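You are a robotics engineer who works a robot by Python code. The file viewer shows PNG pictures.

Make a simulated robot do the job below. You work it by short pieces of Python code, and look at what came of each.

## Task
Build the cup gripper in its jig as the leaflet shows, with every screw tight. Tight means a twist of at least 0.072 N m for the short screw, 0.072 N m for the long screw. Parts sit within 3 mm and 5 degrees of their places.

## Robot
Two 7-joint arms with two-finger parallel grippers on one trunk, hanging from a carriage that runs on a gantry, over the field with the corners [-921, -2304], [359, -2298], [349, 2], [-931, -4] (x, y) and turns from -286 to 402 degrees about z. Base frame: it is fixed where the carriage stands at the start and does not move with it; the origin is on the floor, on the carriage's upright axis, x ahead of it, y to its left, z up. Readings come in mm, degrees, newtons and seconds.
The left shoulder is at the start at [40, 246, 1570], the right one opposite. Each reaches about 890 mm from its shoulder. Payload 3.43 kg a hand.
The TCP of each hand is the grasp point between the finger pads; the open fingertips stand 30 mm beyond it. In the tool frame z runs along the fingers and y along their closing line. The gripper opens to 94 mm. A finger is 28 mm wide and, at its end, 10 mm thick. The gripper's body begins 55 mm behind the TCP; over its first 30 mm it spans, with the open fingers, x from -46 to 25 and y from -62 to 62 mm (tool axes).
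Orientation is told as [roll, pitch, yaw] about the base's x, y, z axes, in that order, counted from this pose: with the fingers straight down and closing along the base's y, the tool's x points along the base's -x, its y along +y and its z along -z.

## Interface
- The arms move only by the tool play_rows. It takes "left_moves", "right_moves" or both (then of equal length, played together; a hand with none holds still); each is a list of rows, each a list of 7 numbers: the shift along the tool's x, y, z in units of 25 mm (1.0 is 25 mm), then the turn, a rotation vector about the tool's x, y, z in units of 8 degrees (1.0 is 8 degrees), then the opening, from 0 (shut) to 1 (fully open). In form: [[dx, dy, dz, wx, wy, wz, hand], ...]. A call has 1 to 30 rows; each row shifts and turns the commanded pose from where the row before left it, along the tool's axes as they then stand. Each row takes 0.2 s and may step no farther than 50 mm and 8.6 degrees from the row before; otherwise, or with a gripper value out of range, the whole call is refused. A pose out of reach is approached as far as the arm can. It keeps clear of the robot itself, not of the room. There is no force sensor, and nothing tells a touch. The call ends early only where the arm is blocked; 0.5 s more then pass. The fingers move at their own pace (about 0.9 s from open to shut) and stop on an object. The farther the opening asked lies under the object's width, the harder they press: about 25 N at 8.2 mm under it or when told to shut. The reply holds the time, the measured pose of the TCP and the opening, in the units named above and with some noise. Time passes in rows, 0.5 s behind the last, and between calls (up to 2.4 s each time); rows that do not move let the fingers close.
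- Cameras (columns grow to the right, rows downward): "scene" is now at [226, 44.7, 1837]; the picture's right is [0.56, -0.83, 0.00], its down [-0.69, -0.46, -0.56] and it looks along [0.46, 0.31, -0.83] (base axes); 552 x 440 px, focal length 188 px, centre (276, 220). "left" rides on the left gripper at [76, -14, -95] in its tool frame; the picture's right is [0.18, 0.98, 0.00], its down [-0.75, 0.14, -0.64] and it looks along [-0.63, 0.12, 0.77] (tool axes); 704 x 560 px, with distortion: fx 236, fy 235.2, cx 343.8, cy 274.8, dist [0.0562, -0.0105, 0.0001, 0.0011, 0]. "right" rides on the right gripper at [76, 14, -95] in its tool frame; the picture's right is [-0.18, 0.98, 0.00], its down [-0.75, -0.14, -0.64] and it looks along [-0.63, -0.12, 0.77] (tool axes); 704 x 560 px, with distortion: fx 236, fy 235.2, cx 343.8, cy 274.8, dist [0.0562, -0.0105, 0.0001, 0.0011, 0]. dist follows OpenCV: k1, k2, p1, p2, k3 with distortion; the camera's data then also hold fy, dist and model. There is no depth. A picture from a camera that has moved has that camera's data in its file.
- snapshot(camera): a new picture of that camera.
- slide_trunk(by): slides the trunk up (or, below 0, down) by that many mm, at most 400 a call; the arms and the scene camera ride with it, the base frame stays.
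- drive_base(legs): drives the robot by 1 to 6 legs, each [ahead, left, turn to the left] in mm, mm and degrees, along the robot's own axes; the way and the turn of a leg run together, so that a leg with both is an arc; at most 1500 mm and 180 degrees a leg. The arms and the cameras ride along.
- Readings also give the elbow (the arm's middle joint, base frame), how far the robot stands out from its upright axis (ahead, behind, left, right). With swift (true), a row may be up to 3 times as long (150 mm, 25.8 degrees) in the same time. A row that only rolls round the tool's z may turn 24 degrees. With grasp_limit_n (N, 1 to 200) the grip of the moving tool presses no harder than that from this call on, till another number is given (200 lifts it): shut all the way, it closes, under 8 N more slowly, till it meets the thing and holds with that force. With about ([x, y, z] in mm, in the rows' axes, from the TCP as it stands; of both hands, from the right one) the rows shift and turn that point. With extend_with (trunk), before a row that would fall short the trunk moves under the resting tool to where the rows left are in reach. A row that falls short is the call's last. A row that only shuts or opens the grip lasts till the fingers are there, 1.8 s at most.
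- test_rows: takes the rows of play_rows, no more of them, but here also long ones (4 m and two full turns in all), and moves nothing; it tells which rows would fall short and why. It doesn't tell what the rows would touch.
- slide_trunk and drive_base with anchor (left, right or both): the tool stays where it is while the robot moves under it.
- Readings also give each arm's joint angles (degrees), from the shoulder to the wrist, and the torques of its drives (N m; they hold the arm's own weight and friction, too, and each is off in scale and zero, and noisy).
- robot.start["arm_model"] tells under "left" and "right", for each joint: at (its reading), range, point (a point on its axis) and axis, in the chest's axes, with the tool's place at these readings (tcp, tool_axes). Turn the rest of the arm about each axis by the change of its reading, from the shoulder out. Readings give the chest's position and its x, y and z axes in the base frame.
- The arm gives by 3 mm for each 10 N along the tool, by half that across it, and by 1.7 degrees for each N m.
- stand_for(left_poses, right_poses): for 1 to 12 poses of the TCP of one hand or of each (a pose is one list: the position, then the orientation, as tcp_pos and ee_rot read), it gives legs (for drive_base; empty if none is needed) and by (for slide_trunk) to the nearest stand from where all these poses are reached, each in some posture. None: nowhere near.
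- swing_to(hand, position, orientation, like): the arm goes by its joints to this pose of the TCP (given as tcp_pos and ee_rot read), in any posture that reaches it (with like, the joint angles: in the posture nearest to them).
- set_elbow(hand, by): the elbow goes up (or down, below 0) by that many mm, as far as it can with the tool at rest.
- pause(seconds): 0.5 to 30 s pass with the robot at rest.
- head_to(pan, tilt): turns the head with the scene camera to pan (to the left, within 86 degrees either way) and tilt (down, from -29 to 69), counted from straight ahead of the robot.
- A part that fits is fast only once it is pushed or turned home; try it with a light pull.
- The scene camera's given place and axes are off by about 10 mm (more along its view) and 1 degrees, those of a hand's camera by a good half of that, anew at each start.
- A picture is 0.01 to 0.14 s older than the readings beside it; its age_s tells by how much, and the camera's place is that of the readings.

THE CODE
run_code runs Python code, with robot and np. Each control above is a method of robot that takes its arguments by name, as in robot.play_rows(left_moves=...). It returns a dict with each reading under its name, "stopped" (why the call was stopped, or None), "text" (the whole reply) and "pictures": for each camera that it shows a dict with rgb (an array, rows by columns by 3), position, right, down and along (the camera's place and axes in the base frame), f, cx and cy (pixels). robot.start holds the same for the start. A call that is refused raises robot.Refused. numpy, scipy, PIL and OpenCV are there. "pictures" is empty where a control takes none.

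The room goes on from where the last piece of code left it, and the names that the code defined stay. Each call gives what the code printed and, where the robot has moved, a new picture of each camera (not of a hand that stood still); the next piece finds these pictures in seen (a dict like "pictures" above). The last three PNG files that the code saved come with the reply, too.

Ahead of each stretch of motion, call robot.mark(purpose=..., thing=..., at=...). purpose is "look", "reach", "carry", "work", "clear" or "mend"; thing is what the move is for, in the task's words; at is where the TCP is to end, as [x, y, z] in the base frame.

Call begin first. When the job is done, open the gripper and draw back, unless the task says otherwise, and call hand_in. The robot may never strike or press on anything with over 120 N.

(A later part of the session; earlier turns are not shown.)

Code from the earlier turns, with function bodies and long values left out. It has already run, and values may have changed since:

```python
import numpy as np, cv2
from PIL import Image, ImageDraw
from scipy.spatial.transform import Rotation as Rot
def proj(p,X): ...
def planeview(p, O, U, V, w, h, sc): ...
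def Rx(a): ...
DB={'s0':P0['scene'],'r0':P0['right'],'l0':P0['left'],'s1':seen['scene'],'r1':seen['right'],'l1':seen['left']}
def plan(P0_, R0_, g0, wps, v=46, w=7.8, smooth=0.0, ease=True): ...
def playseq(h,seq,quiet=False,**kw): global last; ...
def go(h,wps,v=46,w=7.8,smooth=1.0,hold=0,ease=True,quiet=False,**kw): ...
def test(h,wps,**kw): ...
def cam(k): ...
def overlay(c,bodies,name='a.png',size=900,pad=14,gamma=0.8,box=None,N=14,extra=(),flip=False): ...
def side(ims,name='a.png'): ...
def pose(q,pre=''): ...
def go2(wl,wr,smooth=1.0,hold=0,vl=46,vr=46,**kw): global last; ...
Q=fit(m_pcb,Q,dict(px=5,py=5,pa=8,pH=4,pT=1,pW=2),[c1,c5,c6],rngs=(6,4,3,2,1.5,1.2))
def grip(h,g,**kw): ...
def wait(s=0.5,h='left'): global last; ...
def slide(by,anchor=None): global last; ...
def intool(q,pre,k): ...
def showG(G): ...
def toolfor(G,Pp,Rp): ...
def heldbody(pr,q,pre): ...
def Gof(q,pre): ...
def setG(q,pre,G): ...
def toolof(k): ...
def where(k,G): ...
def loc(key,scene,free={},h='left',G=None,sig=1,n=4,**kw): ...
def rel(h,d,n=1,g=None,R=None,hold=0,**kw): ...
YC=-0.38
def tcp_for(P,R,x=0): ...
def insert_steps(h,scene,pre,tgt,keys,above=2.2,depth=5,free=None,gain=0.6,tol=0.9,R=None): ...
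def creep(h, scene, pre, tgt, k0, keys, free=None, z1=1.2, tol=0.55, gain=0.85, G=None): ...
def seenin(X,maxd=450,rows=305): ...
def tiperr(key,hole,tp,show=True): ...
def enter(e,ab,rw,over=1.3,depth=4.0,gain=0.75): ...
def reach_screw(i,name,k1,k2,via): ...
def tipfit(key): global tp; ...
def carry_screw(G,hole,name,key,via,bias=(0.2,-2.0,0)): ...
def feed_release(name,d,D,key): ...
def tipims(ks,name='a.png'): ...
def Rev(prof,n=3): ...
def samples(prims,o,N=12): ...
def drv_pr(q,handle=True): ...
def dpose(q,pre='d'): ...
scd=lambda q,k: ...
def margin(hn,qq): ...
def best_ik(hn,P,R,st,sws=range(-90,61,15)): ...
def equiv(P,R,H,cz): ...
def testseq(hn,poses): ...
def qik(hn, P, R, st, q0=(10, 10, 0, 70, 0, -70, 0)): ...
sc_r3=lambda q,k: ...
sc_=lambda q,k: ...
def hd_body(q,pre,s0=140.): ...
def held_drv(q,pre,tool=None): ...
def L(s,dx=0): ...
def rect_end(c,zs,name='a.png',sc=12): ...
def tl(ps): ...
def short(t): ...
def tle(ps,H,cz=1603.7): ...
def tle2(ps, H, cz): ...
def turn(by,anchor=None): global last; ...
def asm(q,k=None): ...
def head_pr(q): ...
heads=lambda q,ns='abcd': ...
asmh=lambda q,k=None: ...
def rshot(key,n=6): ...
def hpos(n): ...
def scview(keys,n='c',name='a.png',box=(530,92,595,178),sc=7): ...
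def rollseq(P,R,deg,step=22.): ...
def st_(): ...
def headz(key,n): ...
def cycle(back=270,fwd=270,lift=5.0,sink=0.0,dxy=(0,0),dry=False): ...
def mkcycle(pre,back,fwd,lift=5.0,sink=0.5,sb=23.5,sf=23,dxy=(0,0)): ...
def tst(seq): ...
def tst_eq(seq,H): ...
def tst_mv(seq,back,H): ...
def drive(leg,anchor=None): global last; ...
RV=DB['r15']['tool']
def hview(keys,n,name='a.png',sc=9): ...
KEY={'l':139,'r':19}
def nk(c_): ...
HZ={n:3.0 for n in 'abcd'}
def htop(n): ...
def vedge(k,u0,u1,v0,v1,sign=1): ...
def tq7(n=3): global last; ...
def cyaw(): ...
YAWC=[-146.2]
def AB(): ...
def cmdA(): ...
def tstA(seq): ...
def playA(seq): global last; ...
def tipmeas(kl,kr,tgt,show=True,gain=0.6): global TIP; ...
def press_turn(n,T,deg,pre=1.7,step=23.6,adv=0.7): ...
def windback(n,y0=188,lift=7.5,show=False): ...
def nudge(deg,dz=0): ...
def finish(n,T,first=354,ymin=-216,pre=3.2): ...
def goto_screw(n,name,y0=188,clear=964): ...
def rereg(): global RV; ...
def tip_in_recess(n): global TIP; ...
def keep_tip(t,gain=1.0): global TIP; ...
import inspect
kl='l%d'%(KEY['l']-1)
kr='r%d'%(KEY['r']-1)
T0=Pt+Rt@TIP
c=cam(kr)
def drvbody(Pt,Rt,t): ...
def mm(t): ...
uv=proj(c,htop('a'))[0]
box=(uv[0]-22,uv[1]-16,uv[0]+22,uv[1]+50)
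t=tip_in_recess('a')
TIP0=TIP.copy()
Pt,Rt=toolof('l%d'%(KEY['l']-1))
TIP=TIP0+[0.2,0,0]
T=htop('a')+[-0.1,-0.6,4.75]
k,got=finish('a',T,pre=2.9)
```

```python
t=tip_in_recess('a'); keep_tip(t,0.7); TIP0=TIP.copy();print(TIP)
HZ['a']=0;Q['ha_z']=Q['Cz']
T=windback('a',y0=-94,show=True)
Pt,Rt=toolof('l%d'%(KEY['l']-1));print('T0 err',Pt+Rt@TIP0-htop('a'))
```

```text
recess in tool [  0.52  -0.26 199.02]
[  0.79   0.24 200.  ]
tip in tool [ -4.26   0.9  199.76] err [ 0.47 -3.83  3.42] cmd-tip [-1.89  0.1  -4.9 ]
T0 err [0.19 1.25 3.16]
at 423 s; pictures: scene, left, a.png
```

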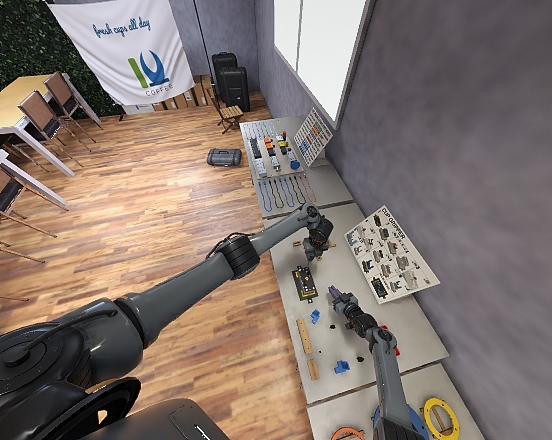

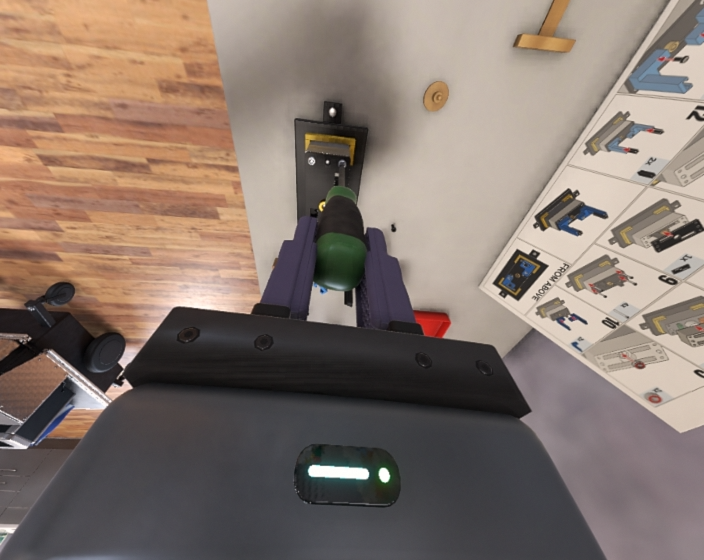

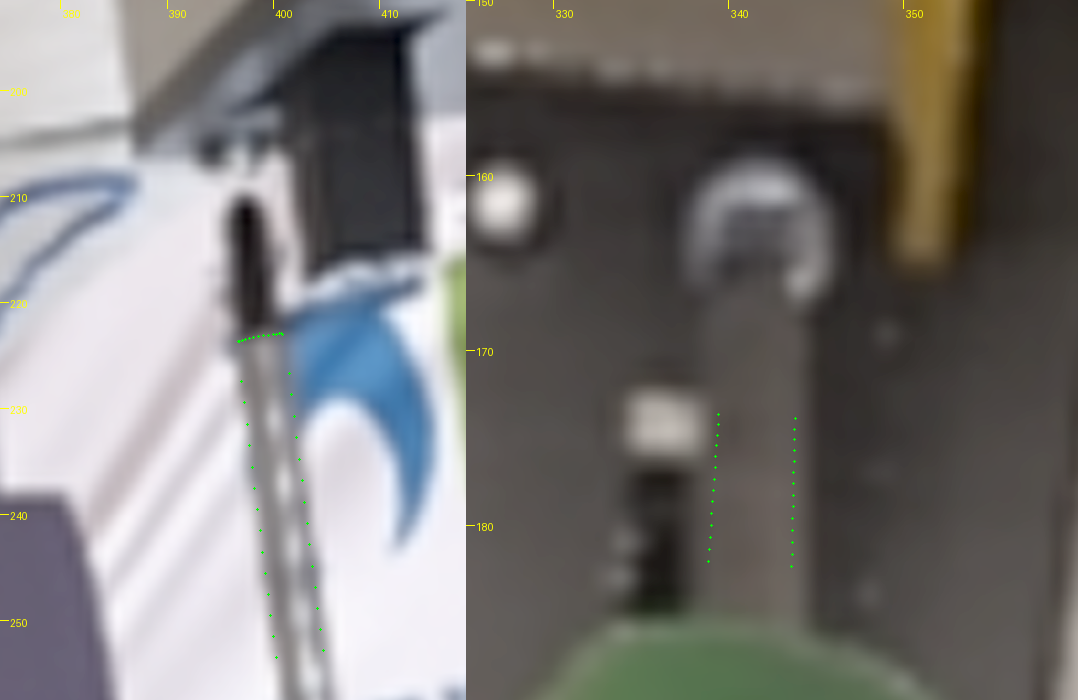

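```python
TIP=TIP0.copy()
old=RV
rereg();print(RV[0]-old[0])
kl='l%d'%(KEY['l']-1);kr='r%d'%(KEY['r']-1)
Pt,Rt=toolof(kl);T0=Pt+Rt@TIP;print('T0 err',T0-htop('a'))
def vw(n,kl,kr):
    global Pt,Rt
    Pt,Rt=toolof(kl);c=cam(kr)
    ms=[([Rev([(0,0.3),(3,2.0),(18,2.45),(50,2.45)],14)],*drvbody(Pt,Rt,TIP)),([Rev([(-3.6,4.9),(0,4.9)],20)],htop(n),np.eye(3))]
    uv=proj(c,htop(n))[0];box=(uv[0]-22,uv[1]-16,uv[0]+22,uv[1]+40)
    side([overlay(c,ms,None,size=700,box=box,gamma=0.7),overlay(cam(kl),ms,None,size=700,box=(325,150,360,190),gamma=0.7)],'a.png')
vw('a',kl,kr)
```

```text
r52 [-0.85 -3.06 -1.33  0.1  -0.01 -0.06] n 668 med 0.29
[ 0.13 -0.97 -0.26]
T0 err [0.19 1.25 3.16]
at 423 s; pictures: a.png
```

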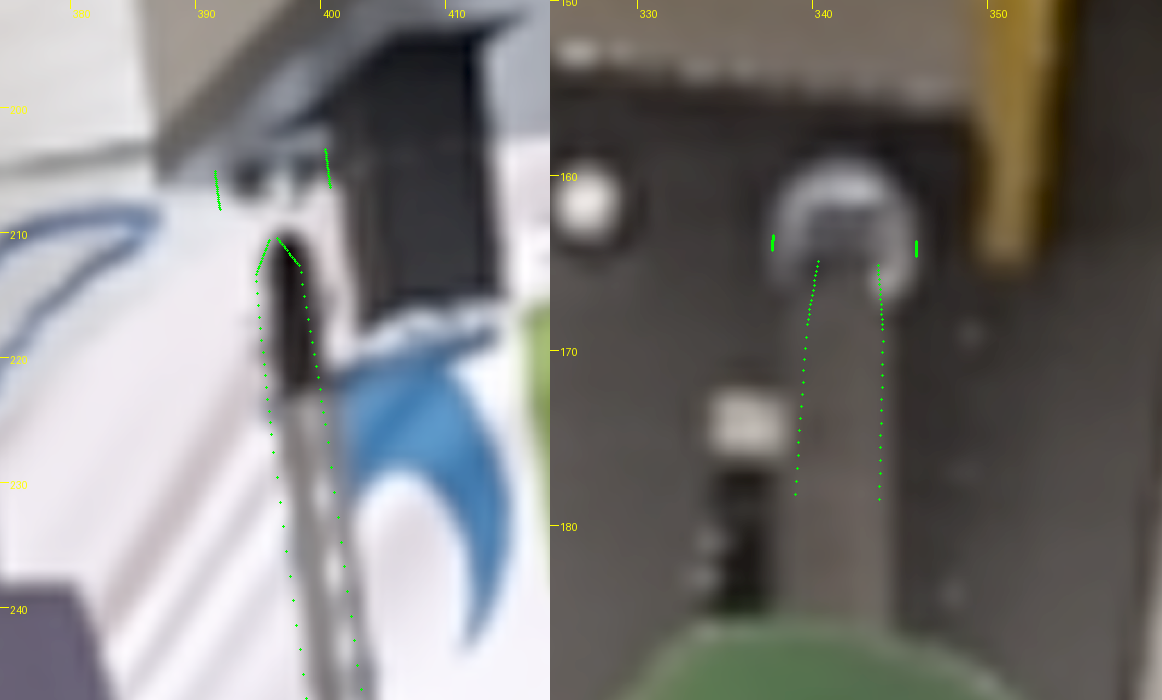

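```python
T=htop('a')+[0.0,0.9,3.2]
k,got=finish('a',T,first=23.6,pre=3.2);print(got,YAWC)
tw=tq7(2)
```

```text
j [56.0, -0.2, -40.5, 26.8, -68.2, -54.7, -71.6] tq [16.66, -1.92, 2.36, 5.18, -0.07, 0.14, 0.06] dz 6.5 yaw [0.0, 0.1, -118.1] cmd -117.6 gap 28.8
yaw -141 tq7 -0.08 tq5 0.00 tq6 -0.01 tq4 5.2 dz 6.5 gap 28.8 [-69.2, -49.4, -91.4]
yaw -164 tq7 -0.10 tq5 -0.01 tq6 -0.14 tq4 5.0 dz 6.5 gap 28.8 [-70.1, -44.1, -111.9]
True [-163.6]
tq7 [-0.1, -0.05, -0.04] twist ~0.098
at 427 s; pictures: scene, left
```

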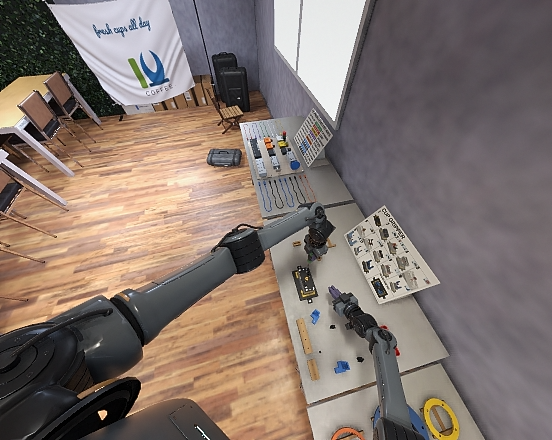

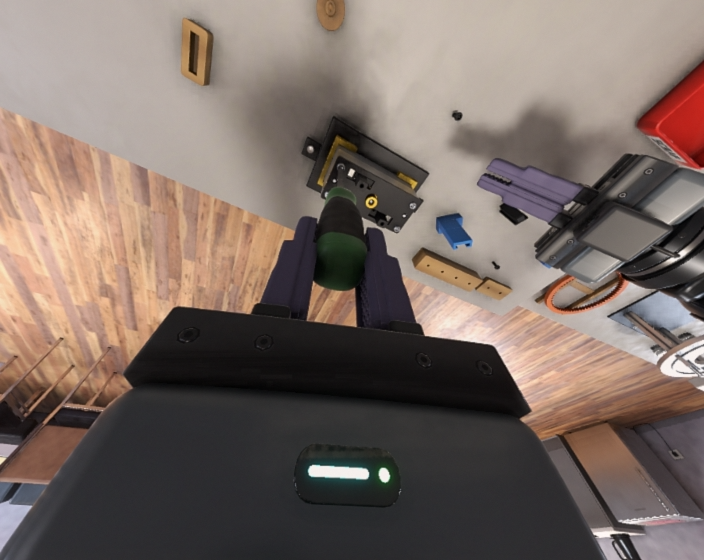

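```python
t=tip_in_recess('a'); keep_tip(t,0.7); TIP0=TIP.copy();print(TIP)
T=goto_screw('d','fourth long screw',clear=964)
TIPm=TIP.copy();TIP=TIP0.copy()
kl='l%d'%(KEY['l']-1);kr='r%d'%(KEY['r']-1)
Pt,Rt=toolof(kl);T0=Pt+Rt@TIP0;print('T0 err',T0-htop('d'))
vw('d',kl,kr)
```

```text
recess in tool [ -1.81  -0.89 198.43]
[ -1.03  -0.55 200.  ]
j [25.8, -9.8, -36.5, 66.7, 69.6, -98.6, 112.0] tq [14.23, -10.36, 0.83, 9.68, -0.14, 0.11, 0.0] dz 2.8 yaw [0.2, 0.1, -172.2] cmd -172.0 gap 28.8
tip in tool [ -0.41  -1.06 199.88] err [1.6  0.71 5.34] cmd-tip [-2.01 -2.49 -4.54]
T0 err [1.06 0.13 5.22]
at 433 s; pictures: scene, left, a.png
```

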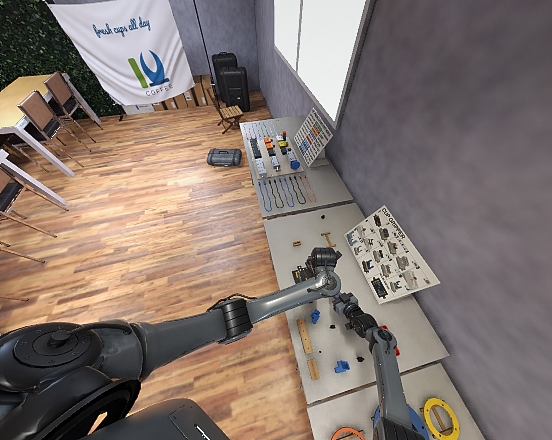

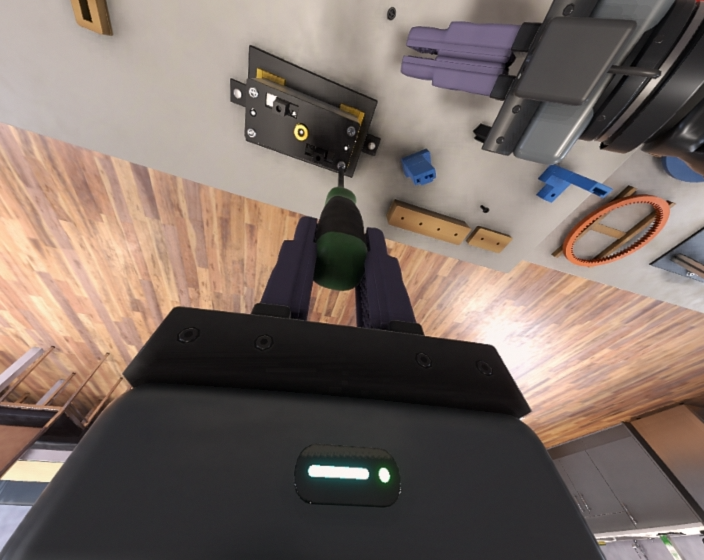

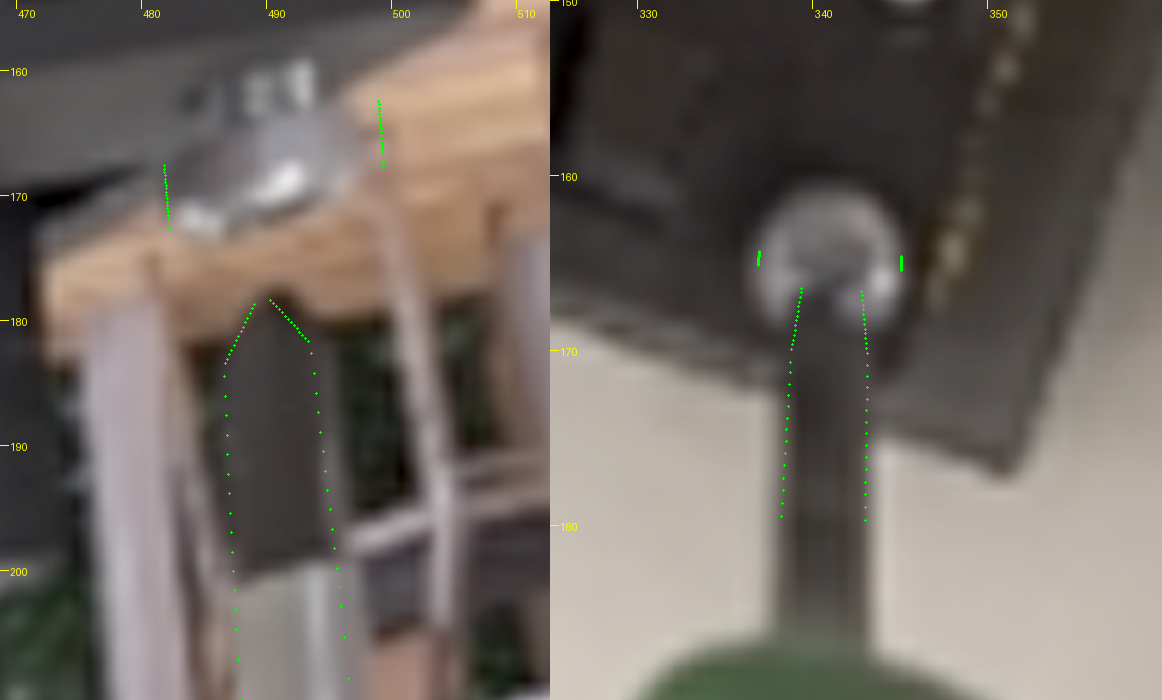

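```python
TIP=(TIP0+TIPm)/2
T=htop('d')+[1.1,0.3,5.2]
def stroke(n,T,deg=400,pre=1.7,y0=188):
    global TIP,TIP0,TIPm
    k=press_turn(n,T,deg,pre=pre)
    t=tip_in_recess(n); keep_tip(t,0.7); TIP0=TIP.copy()
    Tm=windback(n,y0=y0)
    TIPm=TIP.copy();TIP=TIP0.copy()
    kl='l%d'%(KEY['l']-1);kr='r%d'%(KEY['r']-1)
    Pt,Rt=toolof(kl);T0=Pt+Rt@TIP0;print('T0 err',T0-htop(n),'TIP',TIP)
    vw(n,kl,kr)
    return T0,Tm
T0,Tm=stroke('d',T)
```

```text
j [28.5, -10.0, -8.5, 61.0, -79.8, -94.6, -163.8] tq [13.91, -6.62, 0.27, 8.03, 0.04, -0.22, 0.01] dz 4.5 yaw [0.0, 0.0, 147.3] cmd 148.0 gap 28.8
   recess in tool [ -0.69  -0.3  198.23]
tip in tool [  0.35  -1.08 199.48] err [ 0.69 -0.47  4.53] cmd-tip [-1.85 -1.66 -4.84]
T0 err [-0.28 -1.24  4.01] TIP [ -0.71  -0.44 200.  ]
at 442 s; pictures: scene, a.png
```

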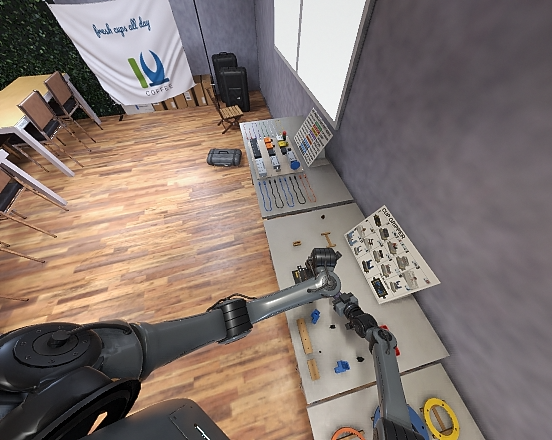

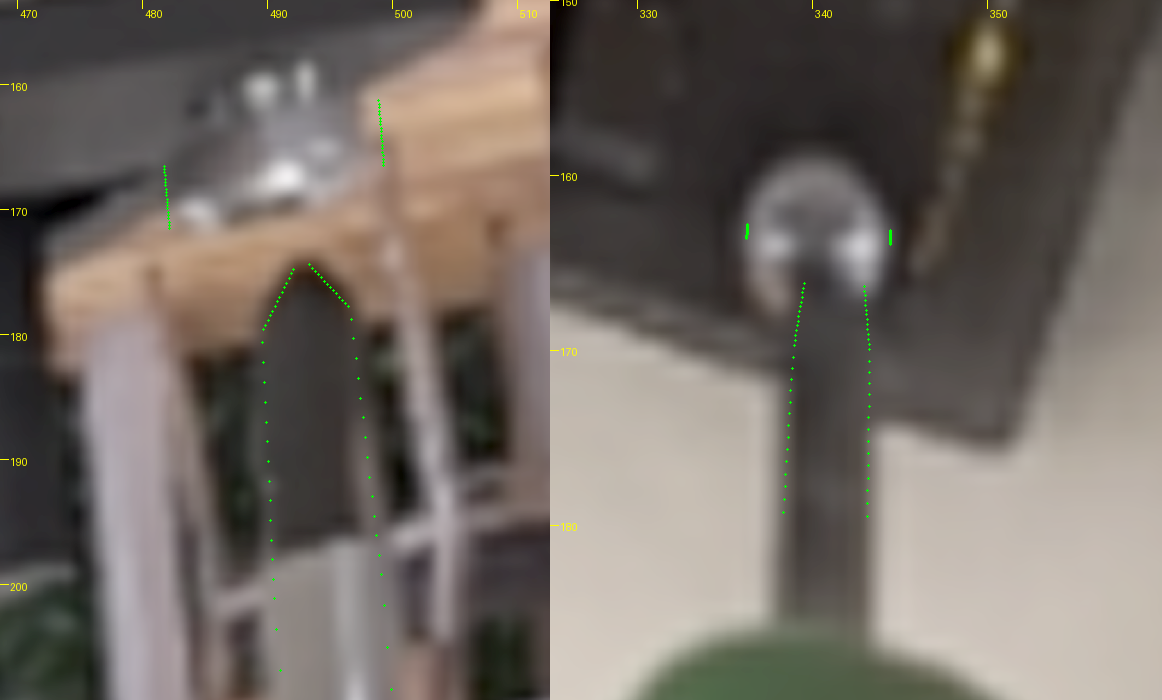

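```python
T0,Tm=stroke('d',0.75*T0+0.25*Tm)
```

```text
j [28.6, -9.4, -9.2, 60.9, -80.6, -93.6, -162.9] tq [13.67, -5.7, 0.17, 8.23, -0.15, -0.06, 0.01] dz 4.1 yaw [0.0, 0.2, 147.0] cmd 148.0 gap 28.8
   recess in tool [ -0.3   -0.22 197.86]
tip in tool [  0.57  -1.06 199.67] err [0.43 1.25 4.22] cmd-tip [-1.45 -2.7  -4.57]
T0 err [-0.45  0.35  3.89] TIP [ -0.42  -0.29 200.  ]
at 450 s; pictures: scene, a.png
```

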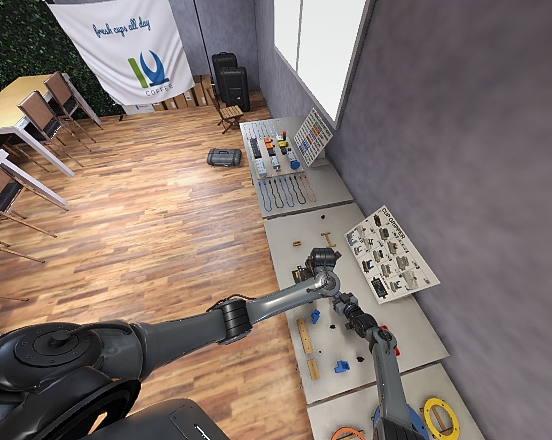

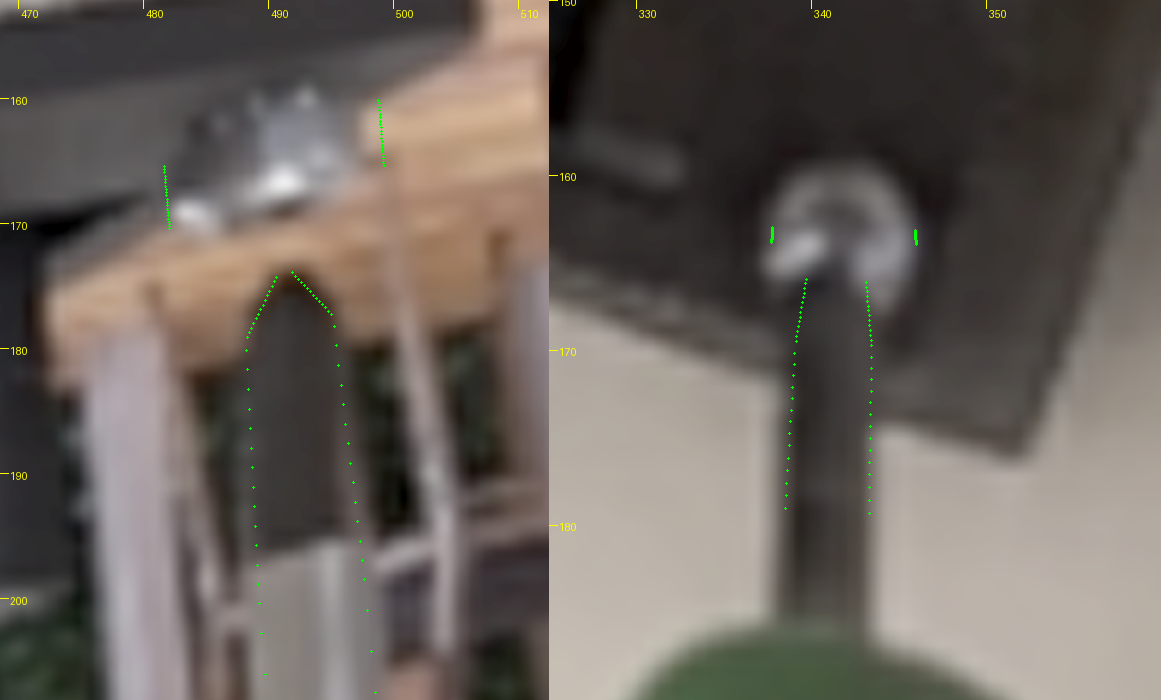

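```python
T0,Tm=stroke('d',0.75*T0+0.25*Tm,deg=404)
```

```text
j [28.0, -9.4, -9.3, 61.7, -79.3, -93.7, -167.9] tq [14.28, -6.07, 0.16, 7.31, 0.08, 0.18, -0.01] dz 4.3 yaw [-0.1, 0.2, 143.3] cmd 144.0 gap 28.8
   recess in tool [  0.15  -0.15 198.3 ]
tip in tool [  0.87  -0.81 199.75] err [1.48 0.15 3.72] cmd-tip [-2.09 -2.51 -3.95]
T0 err [ 0.68 -0.57  3.47] TIP [ -0.02  -0.19 200.  ]
at 459 s; pictures: scene, a.png
```

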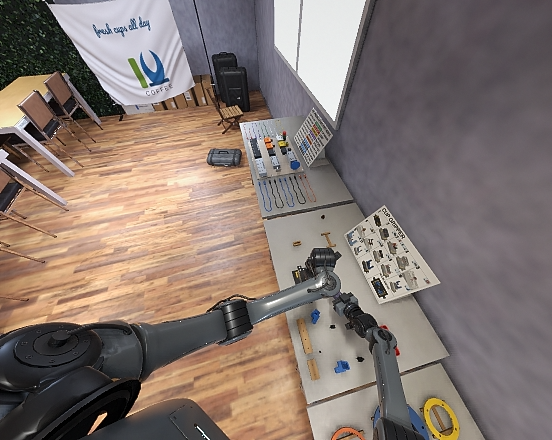

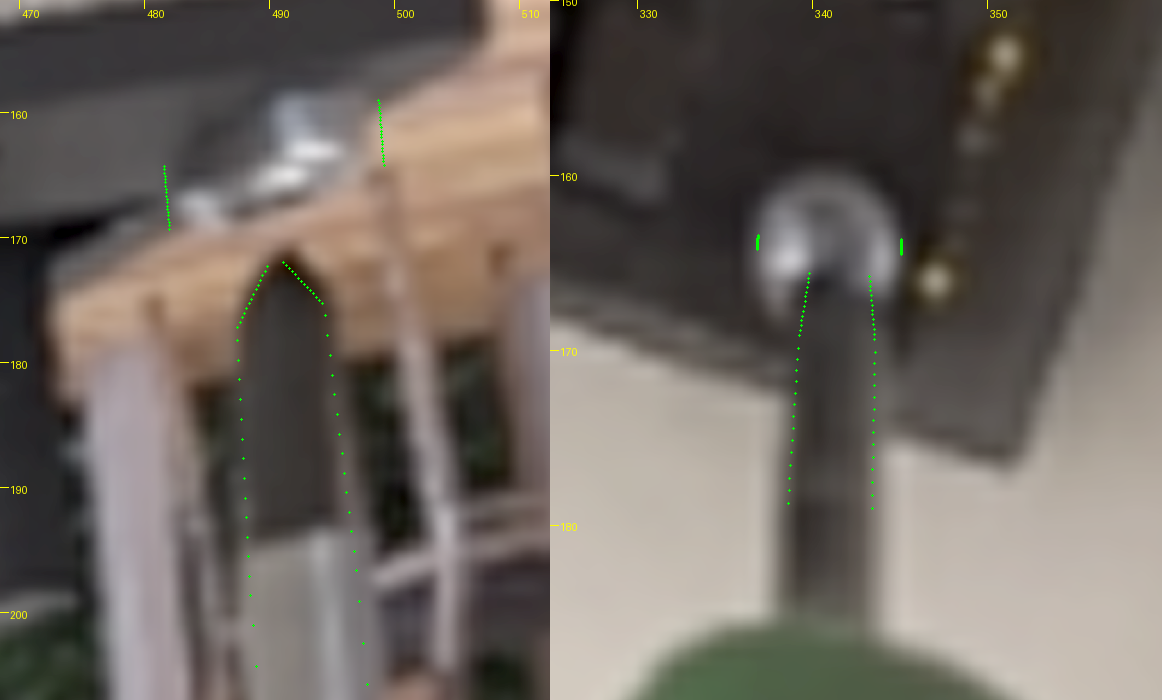

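```python
T=0.8*T0+0.2*Tm
k,got=finish('d',T,first=354,pre=3.1);print(got,YAWC)
tw=tq7(2)
```

```text
j [25.8, -10.3, -7.9, 64.6, -72.0, -95.6, -125.5] tq [13.65, -5.74, -0.08, 8.15, -0.01, 0.17, -0.01] dz 5.3 yaw [0.3, 0.0, -165.9] cmd -166.0 gap 28.9
yaw -189 tq7 0.00 tq5 -0.04 tq6 0.30 tq4 8.0 dz 5.3 gap 28.9 [-73.5, -94.9, -146.7]
yaw -212 tq7 -0.07 tq5 -0.27 tq6 0.28 tq4 7.7 dz 5.2 gap 28.9 [-81.1, -93.2, -161.4]
True [-212]
tq7 [-0.07, -0.03, -0.05] twist ~0.085
at 466 s; pictures: scene, left
```

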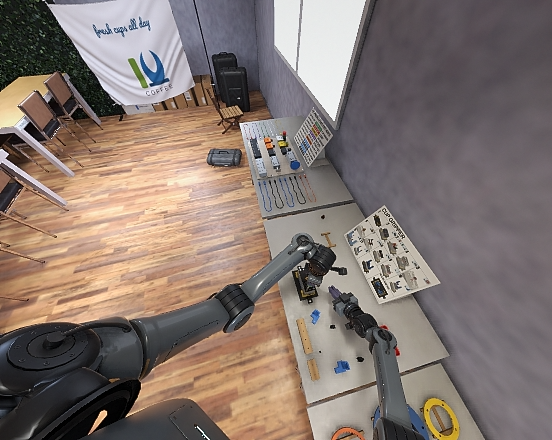

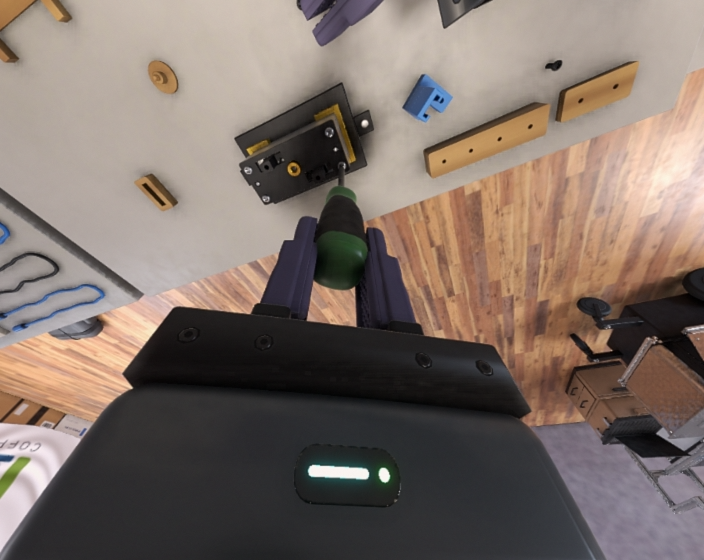

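```python
P0,Rc=cmdA()
for d in [10,15,20,25,30,40]:
    print(d,tstA(rollseq(P0,Rc,d,23.6)))
print(robot.start['arm_model']['left'][ 'joints'][6] if isinstance(robot.start['arm_model']['left'],dict) and 'joints' in robot.start['arm_model']['left'] else robot.start['arm_model']['left'])
```

```text
10 ok
15 ok
20 row 1 (row 1: joint 5, 7 at its end (1 is at the shoulder); short by 1.0 mm and 5.0 degrees
25 row 2 (row 2: joint 5, 7 at its end (1 is at the shoulder); short by 1.0 mm and 9.0 degrees
30 row 2 (row 2: joint 5, 7 at its end (1 is at the shoulder); short by 0.0 mm and 16.0 degrees
40 row 1, 2 (row 1: joint 5, 7 at its end (1 is at the shoulder); short by 1.0 mm and 5.0 degrees
{'at': [-31.79, -4.31, 10.56, 131.17, 11.97, -99.37, -23.04], 'range': [[-66.0, 170.0], [-23.0, 147.0], [-147.0, 147.0], [2.0, 144.0], [-84.0, 84.0], [-115.0, 115.0], [-172.0, 172.0]], 'point': [[40.0, 173.2, 0.0], [40.0, 246.2, 0.0], [-13.4, 238.5, -86.1], [-112.1, 226.4, -303.7], [167.0, 281.4, -289.5], [237.9, 311.6, -276.7], [237.9, 311.6, -331.7]], 'axis': [[0.0, -1.0, 0.0], [0.85, 0.0, -0.5268], [0.5253, 0.0751, 0.8476], [0.1947, -0.9803, -0.0338], [-0.1499, -0.0638, 0.9866], [0.3916, -0.9202, 0.0], [0.0, 0.0, 1.0]], 'slides': [False, False, False, False, False, False, False], 'tcp': [237.9, 311.6, -466.7], 'tool_axes': [[-1.0, -0.0001, 0.0], [-0.0001, 1.0, 0.0], [0.0, 0.0, -1.0]]}
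at 466 s; pictures: scene
```

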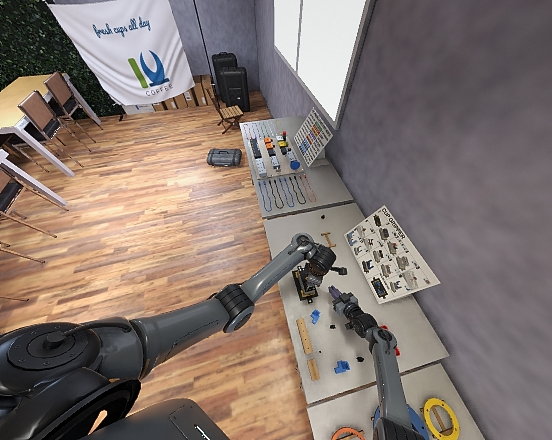

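```python
nudge(13,dz=-0.8)
tw=tq7(2)
```

```text
yaw -225 tq7 -0.09 tq5 -0.13 tq6 0.36 tq4 6.4 dz 5.0 gap 28.9 [-84.3, -90.9, -169.6]
tq7 [-0.09, -0.08, -0.07] twist ~0.115
at 468 s; pictures: scene, left
```

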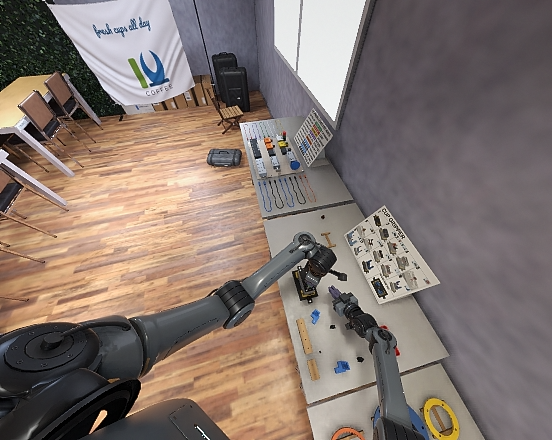

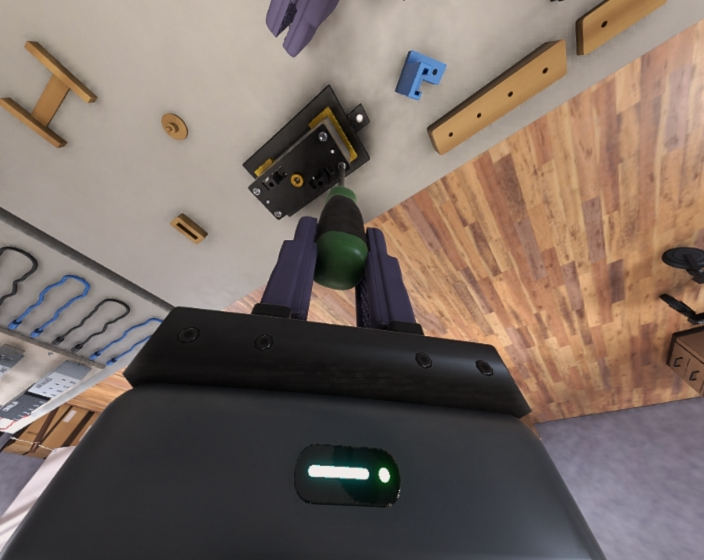

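```python
HZ['d']=0;Q['hd_z']=Q['Cz']
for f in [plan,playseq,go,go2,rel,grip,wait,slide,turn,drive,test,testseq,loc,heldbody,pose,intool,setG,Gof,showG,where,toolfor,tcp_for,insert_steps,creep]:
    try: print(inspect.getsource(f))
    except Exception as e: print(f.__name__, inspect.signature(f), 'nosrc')
```

```text
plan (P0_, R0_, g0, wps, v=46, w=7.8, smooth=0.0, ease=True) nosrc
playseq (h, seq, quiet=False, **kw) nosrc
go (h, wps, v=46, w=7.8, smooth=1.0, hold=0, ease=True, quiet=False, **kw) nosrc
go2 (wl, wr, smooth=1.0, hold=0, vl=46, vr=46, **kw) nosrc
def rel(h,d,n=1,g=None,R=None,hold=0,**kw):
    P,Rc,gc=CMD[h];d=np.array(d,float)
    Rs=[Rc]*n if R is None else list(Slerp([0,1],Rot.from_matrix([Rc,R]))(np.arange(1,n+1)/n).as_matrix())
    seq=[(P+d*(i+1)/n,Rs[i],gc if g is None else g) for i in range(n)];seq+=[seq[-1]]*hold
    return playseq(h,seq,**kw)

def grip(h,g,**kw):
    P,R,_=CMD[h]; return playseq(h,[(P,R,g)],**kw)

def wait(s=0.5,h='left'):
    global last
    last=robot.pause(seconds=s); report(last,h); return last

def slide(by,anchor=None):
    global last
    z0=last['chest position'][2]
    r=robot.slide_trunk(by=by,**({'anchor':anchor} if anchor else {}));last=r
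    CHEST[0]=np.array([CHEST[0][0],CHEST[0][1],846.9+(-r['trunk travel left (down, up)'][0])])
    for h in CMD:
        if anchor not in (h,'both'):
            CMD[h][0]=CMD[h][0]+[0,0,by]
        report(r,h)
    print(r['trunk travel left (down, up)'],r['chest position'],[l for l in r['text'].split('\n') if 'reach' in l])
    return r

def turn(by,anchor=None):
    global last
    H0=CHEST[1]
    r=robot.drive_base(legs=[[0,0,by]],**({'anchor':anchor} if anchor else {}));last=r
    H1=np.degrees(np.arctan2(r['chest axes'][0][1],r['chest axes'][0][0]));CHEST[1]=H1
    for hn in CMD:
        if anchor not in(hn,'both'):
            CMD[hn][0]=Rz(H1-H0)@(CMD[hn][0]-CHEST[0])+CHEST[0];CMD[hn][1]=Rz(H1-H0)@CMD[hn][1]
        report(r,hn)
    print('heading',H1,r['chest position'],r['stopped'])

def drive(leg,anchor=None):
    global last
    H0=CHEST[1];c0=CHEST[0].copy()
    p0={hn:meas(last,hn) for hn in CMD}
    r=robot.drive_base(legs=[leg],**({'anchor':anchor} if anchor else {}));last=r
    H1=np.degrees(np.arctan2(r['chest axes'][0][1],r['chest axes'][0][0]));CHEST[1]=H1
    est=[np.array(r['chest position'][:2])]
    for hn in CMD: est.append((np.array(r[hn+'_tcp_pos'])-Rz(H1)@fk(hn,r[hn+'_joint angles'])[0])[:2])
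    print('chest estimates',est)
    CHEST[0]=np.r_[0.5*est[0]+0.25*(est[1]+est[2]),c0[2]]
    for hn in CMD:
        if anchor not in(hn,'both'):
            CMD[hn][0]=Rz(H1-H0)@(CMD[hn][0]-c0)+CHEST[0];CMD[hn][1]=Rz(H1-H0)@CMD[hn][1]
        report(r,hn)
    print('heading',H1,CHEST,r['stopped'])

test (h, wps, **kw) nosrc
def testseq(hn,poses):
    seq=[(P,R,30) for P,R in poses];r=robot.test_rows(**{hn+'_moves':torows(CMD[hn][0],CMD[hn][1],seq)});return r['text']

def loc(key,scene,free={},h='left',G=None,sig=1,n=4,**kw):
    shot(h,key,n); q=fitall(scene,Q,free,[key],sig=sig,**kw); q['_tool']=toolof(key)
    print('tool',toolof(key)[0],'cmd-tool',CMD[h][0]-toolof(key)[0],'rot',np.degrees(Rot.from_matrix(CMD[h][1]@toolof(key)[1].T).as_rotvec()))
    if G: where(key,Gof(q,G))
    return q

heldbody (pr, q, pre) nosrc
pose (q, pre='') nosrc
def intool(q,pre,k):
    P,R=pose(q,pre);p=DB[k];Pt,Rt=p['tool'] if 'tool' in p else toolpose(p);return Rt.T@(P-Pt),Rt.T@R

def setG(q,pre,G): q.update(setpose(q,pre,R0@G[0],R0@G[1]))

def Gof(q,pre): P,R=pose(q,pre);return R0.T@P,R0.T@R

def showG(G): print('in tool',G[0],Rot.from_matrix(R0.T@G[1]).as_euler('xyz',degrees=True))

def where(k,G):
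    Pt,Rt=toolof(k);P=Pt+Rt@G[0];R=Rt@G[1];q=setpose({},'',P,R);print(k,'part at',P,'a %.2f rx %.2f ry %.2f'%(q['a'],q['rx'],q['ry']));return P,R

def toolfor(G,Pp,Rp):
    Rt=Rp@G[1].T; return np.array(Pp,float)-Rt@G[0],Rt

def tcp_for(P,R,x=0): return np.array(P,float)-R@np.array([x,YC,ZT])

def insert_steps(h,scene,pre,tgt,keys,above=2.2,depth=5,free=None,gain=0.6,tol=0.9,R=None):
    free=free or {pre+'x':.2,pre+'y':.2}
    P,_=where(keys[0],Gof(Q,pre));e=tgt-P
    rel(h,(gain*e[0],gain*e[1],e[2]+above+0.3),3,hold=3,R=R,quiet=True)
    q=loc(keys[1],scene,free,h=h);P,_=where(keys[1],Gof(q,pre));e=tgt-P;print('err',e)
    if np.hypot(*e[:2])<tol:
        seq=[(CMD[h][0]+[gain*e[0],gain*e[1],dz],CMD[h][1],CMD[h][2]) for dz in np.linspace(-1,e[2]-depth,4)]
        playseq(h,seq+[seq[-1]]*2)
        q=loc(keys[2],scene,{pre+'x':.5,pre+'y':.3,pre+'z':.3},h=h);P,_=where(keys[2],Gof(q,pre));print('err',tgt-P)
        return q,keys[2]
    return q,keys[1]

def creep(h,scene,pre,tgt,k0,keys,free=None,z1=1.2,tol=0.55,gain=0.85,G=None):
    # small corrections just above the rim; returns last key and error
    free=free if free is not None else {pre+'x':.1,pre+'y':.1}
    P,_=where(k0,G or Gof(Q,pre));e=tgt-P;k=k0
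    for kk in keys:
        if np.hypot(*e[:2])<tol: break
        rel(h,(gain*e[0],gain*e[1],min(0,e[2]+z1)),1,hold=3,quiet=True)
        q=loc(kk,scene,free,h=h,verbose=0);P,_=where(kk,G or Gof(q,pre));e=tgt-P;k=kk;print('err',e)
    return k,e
at 468 s; pictures: none, as the robot has not moved
```

```python
print([k for k in DB])
print(seenin([1060,450,980],maxd=900,rows=550))
```

```text
['s0', 'r0', 'l0', 's1', 'r1', 'l1', 'l2', 'l3', 'l4', 'l4b', 'l5', 'r2', 'l5b', 'l6', 'l7', 'l8', 'l9', 'l10', 'l11', 'l12', 'l13', 'l14', 'l15', 'l16', 'l17', 'l18', 'l19', 'l20', 'l21', 'l22', 'l23', 'l24', 'l25', 'l26', 'l27', 'l28', 'l29', 'l30', 'l31', 'l32', 'l33', 'l34', 'l35', 'l36', 'l37', 'l38', 'l39', 'l40', 'l41', 'l42', 'l43', 'l44', 'l45', 'l46', 'l47', 'l48', 'l49', 'l50', 'l51', 'l52', 'l53', 'l54', 'l55', 'l56', 'l57', 'l58', 'l59', 'l60', 'l61', 'l62', 'l63', 'l64', 'l65', 'l66', 'l67', 'l68', 'l69', 'l70', 'l71', 'l72', 'l73', 'l74', 'l75', 'l76', 'l77', 'l78', 'l79', 'l80', 'l81', 'l82', 'l83', 'l84', 'l85', 'l86', 'l87', 'l88', 'l89', 'l90', 'l91', 'l92', 'l93', 'l94', 'l95', 'l96', 'l97', 'l98', 'l99', 'l100', 'l101', 'l102', 'l103', 'l104', 'l105', 'l106', 'l107', 'l108', 'l109', 'l110', 'l111', 'l112', 'l113', 'l114', 'l115', 'l116', 'l117', 'l118', 'l119', 'l120', 'l121', 'l122', 'l123', 'l124', 'l125', 'l126', 'l127', 'l128', 'l129', 'r3', 'l130', 'r4', 'r5', 'r6', 'l131', 'l132', 'r7', 'l133', 'l134', 'r8', 'r9', 'r10', 'l135', 'l136', 'r11', 'r12', 'r13', 'r14', 'r15', 'l137', 'r16', 'l138', 'r17', 'r18', 'l139', 'r19', 'r20', 'l140', 'r21', 'r22', 'l141', 'r23', 'r24', 'r25', 'l142', 'r26', 'r27', 'r28', 'r29', 'l143', 'r30', 'l144', 'r31', 'r32', 'l145', 'r33', 'r34', 'l146', 'r35', 'r36', 'l147', 'r37', 'r38', 'r39', 'l148', 'r40', 'r41', 'l149', 'r42',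 'l150', 'r43', 'r44', 'l151', 'l152', 'r45', 'r46', 'l153', 'l154', 'r47', 'r48', 'l155', 'l156', 'r49', 'r50', 'l157', 'l158', 'r51', 'r52', 'r53', 'l159', 'l160', 'r54', 'r55', 'l161', 'l162', 'r56', 'r57', 'l163', 'l164', 'r58', 'r59', 'l165', 'l166', 'r60', 'r61']
[('r0', [544, 414], 868), ('r1', [613, 333], 607), ('l1', [363, 410], 625), ('l2', [295, 285], 463), ('l3', [276, 96], 251), ('l4', [345, 255], 202), ('l4b', [345, 255], 202), ('l10', [354, 464], 532), ('l20', [138, 267], 304), ('l24', [95, 51], 333), ('l25', [316, 344], 548), ('l26', [314, 349], 548), ('l27', [314, 352], 547), ('l28', [313, 363], 547), ('l29', [315, 338], 565), ('l30', [377, 476], 307), ('l31', [379, 513], 307), ('l32', [380, 515], 307), ('l33', [381, 514], 308), ('l39', [689, 489], 472), ('l42', [689, 481], 471), ('l48', [313, 401], 550), ('l49', [300, 520], 511), ('l93', [266, 499], 252), ('l95', [268, 493], 263), ('r3', [171, 452], 315), ('l130', [297, 374], 635), ('r5', [155, 459], 313), ('l131', [297, 374], 635), ('l132', [242, 401], 596), ('l133', [242, 402], 597), ('l134', [242, 402], 597), ('l135', [310, 357], 572), ('l136', [355, 372], 557), ('r15', [42, 297], 422), ('r16', [42, 297], 422), ('r17', [42, 297], 422), ('r18', [42, 297], 422), ('r19', [42, 297], 422), ('r20', [42, 297], 422), ('r21', [42, 297], 422), ('r22', [42, 297], 422), ('r23', [42, 297], 422), ('r24', [42, 297], 422), ('r25', [42, 297], 422), ('r26', [42, 297], 422), ('r27', [42, 297], 422), ('r28', [42, 297], 422), ('r29', [42, 297], 422), ('r30', [42, 297], 422), ('r31', [42, 297], 422), ('r32', [42, 297], 422), ('r33', [42, 297], 422), ('r34', [42, 297], 422), ('r35', [42, 297], 422), ('r36', [42, 297], 422), ('r37', [42, 297], 422), ('r38', [42, 297], 422), ('r39', [42, 297], 422), ('r40', [42, 297], 422),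 ('r41', [42, 297], 422), ('r42', [42, 297], 422), ('r43', [42, 297], 422), ('r44', [42, 297], 422), ('r45', [42, 297], 422), ('r46', [42, 297], 422), ('r47', [42, 297], 422), ('r48', [42, 297], 422), ('r49', [42, 297], 422), ('r50', [42, 297], 422), ('r51', [42, 297], 422), ('r52', [45, 298], 423), ('r53', [45, 298], 423), ('r54', [45, 298], 423), ('r55', [45, 298], 423), ('r56', [45, 298], 423), ('r57', [45, 298], 423), ('r58', [45, 298], 423), ('r59', [45, 298], 423), ('r60', [45, 298], 423), ('r61', [45, 298], 423)]
at 468 s; pictures: none, as the robot has not moved
```

```python
U=np.array([0,-1.,0]);V=np.array([985-1141,0,853-1104.]);Lh=np.linalg.norm(V);V/=Lh;O=np.array([1141,620,1104.])
for i,k in enumerate(['l4','l3','l20']):
    a=planeview(cam(k),O+V*Lh*0.35,U,V,425,Lh*0.68,3.2)
    Image.fromarray(a).save(f'{"abc"[i]}.png')
```

```text
at 468 s; pictures: a.png, b.png, c.png
```

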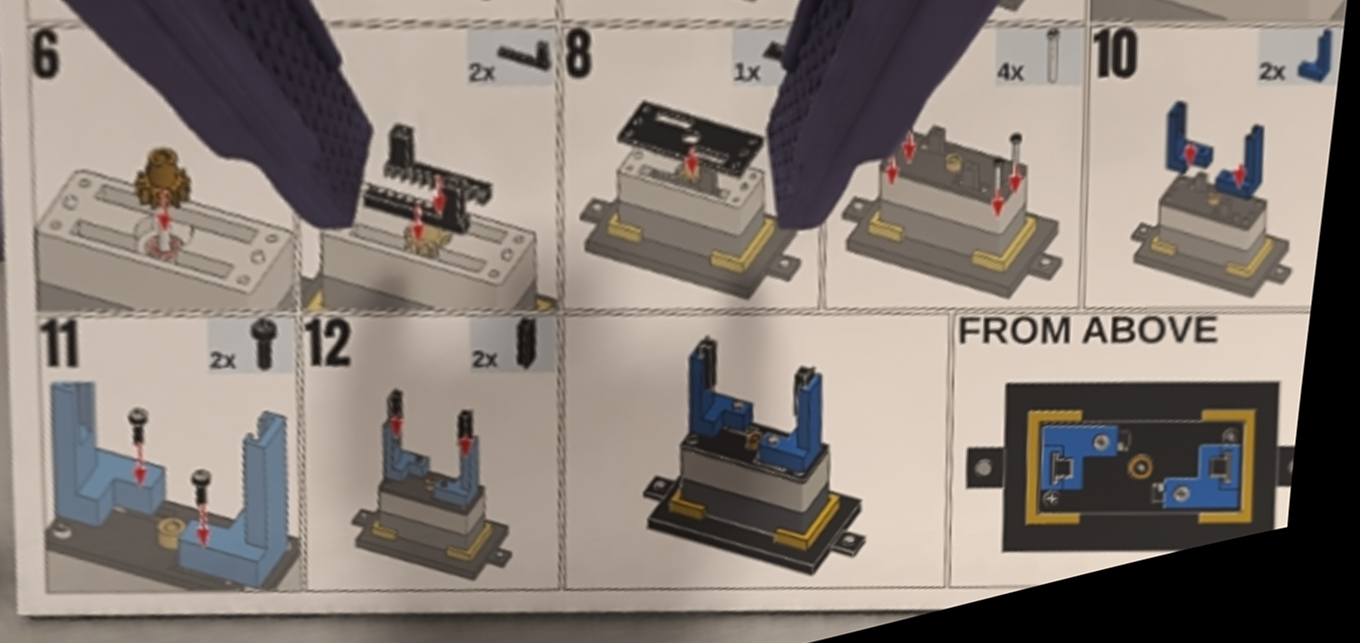

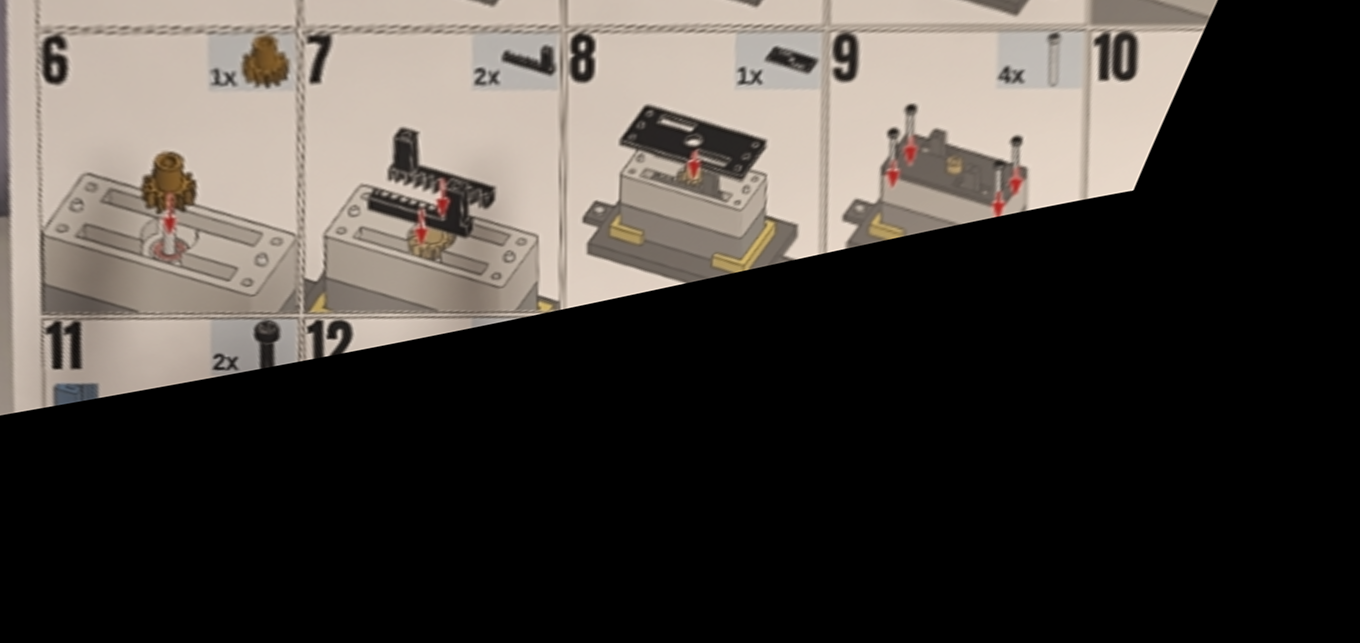

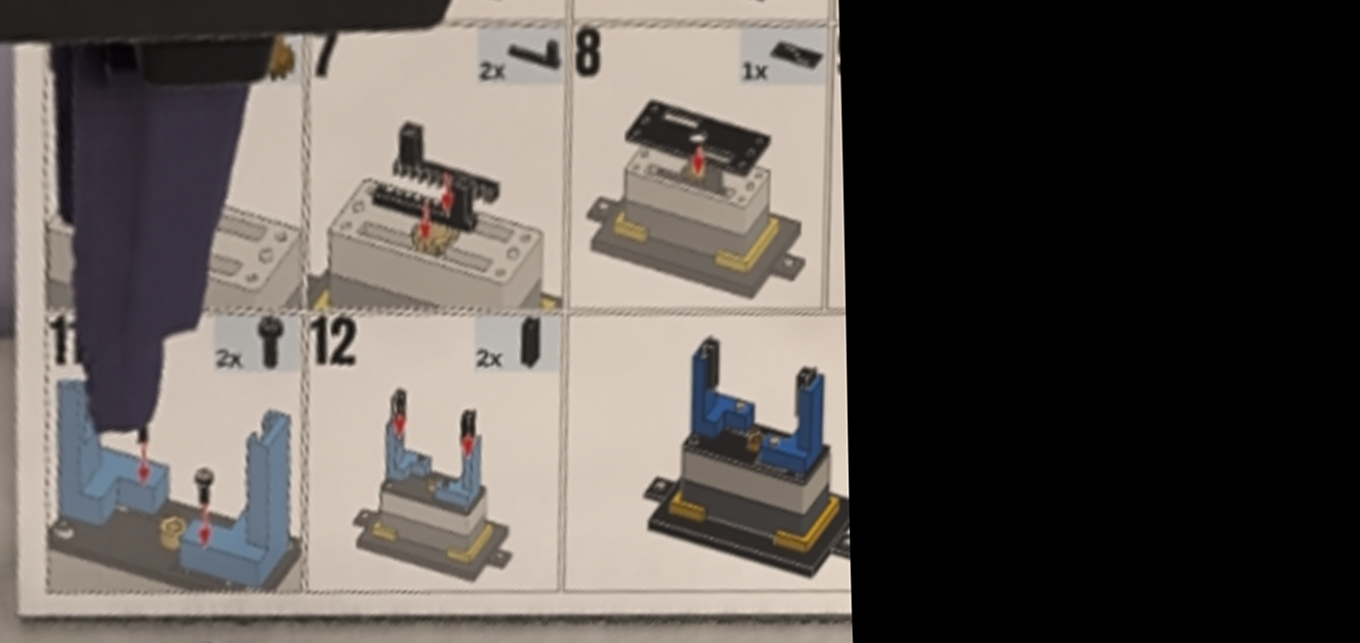

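```python
def lf(k,x0,y0,w,h_,sc=9,g=0.7):
    a=planeview(cam(k),O+V*(Lh*0.35+y0/3.2)+U*x0/3.2,U,V,w/3.2,h_/3.2,sc)
    return Image.fromarray((255*(a/255.)**g).astype(np.uint8))
side([lf('l4',40,315,270,285,10),lf('l4',630,320,250,270,10)],'a.png')
side([lf('l4',1000,370,300,190,12)],'b.png')
side([lf('l4',340,315,220,285,10),lf('l20',340,315,220,285,10)],'c.png')
```

```text
at 468 s; pictures: a.png, b.png, c.png
```

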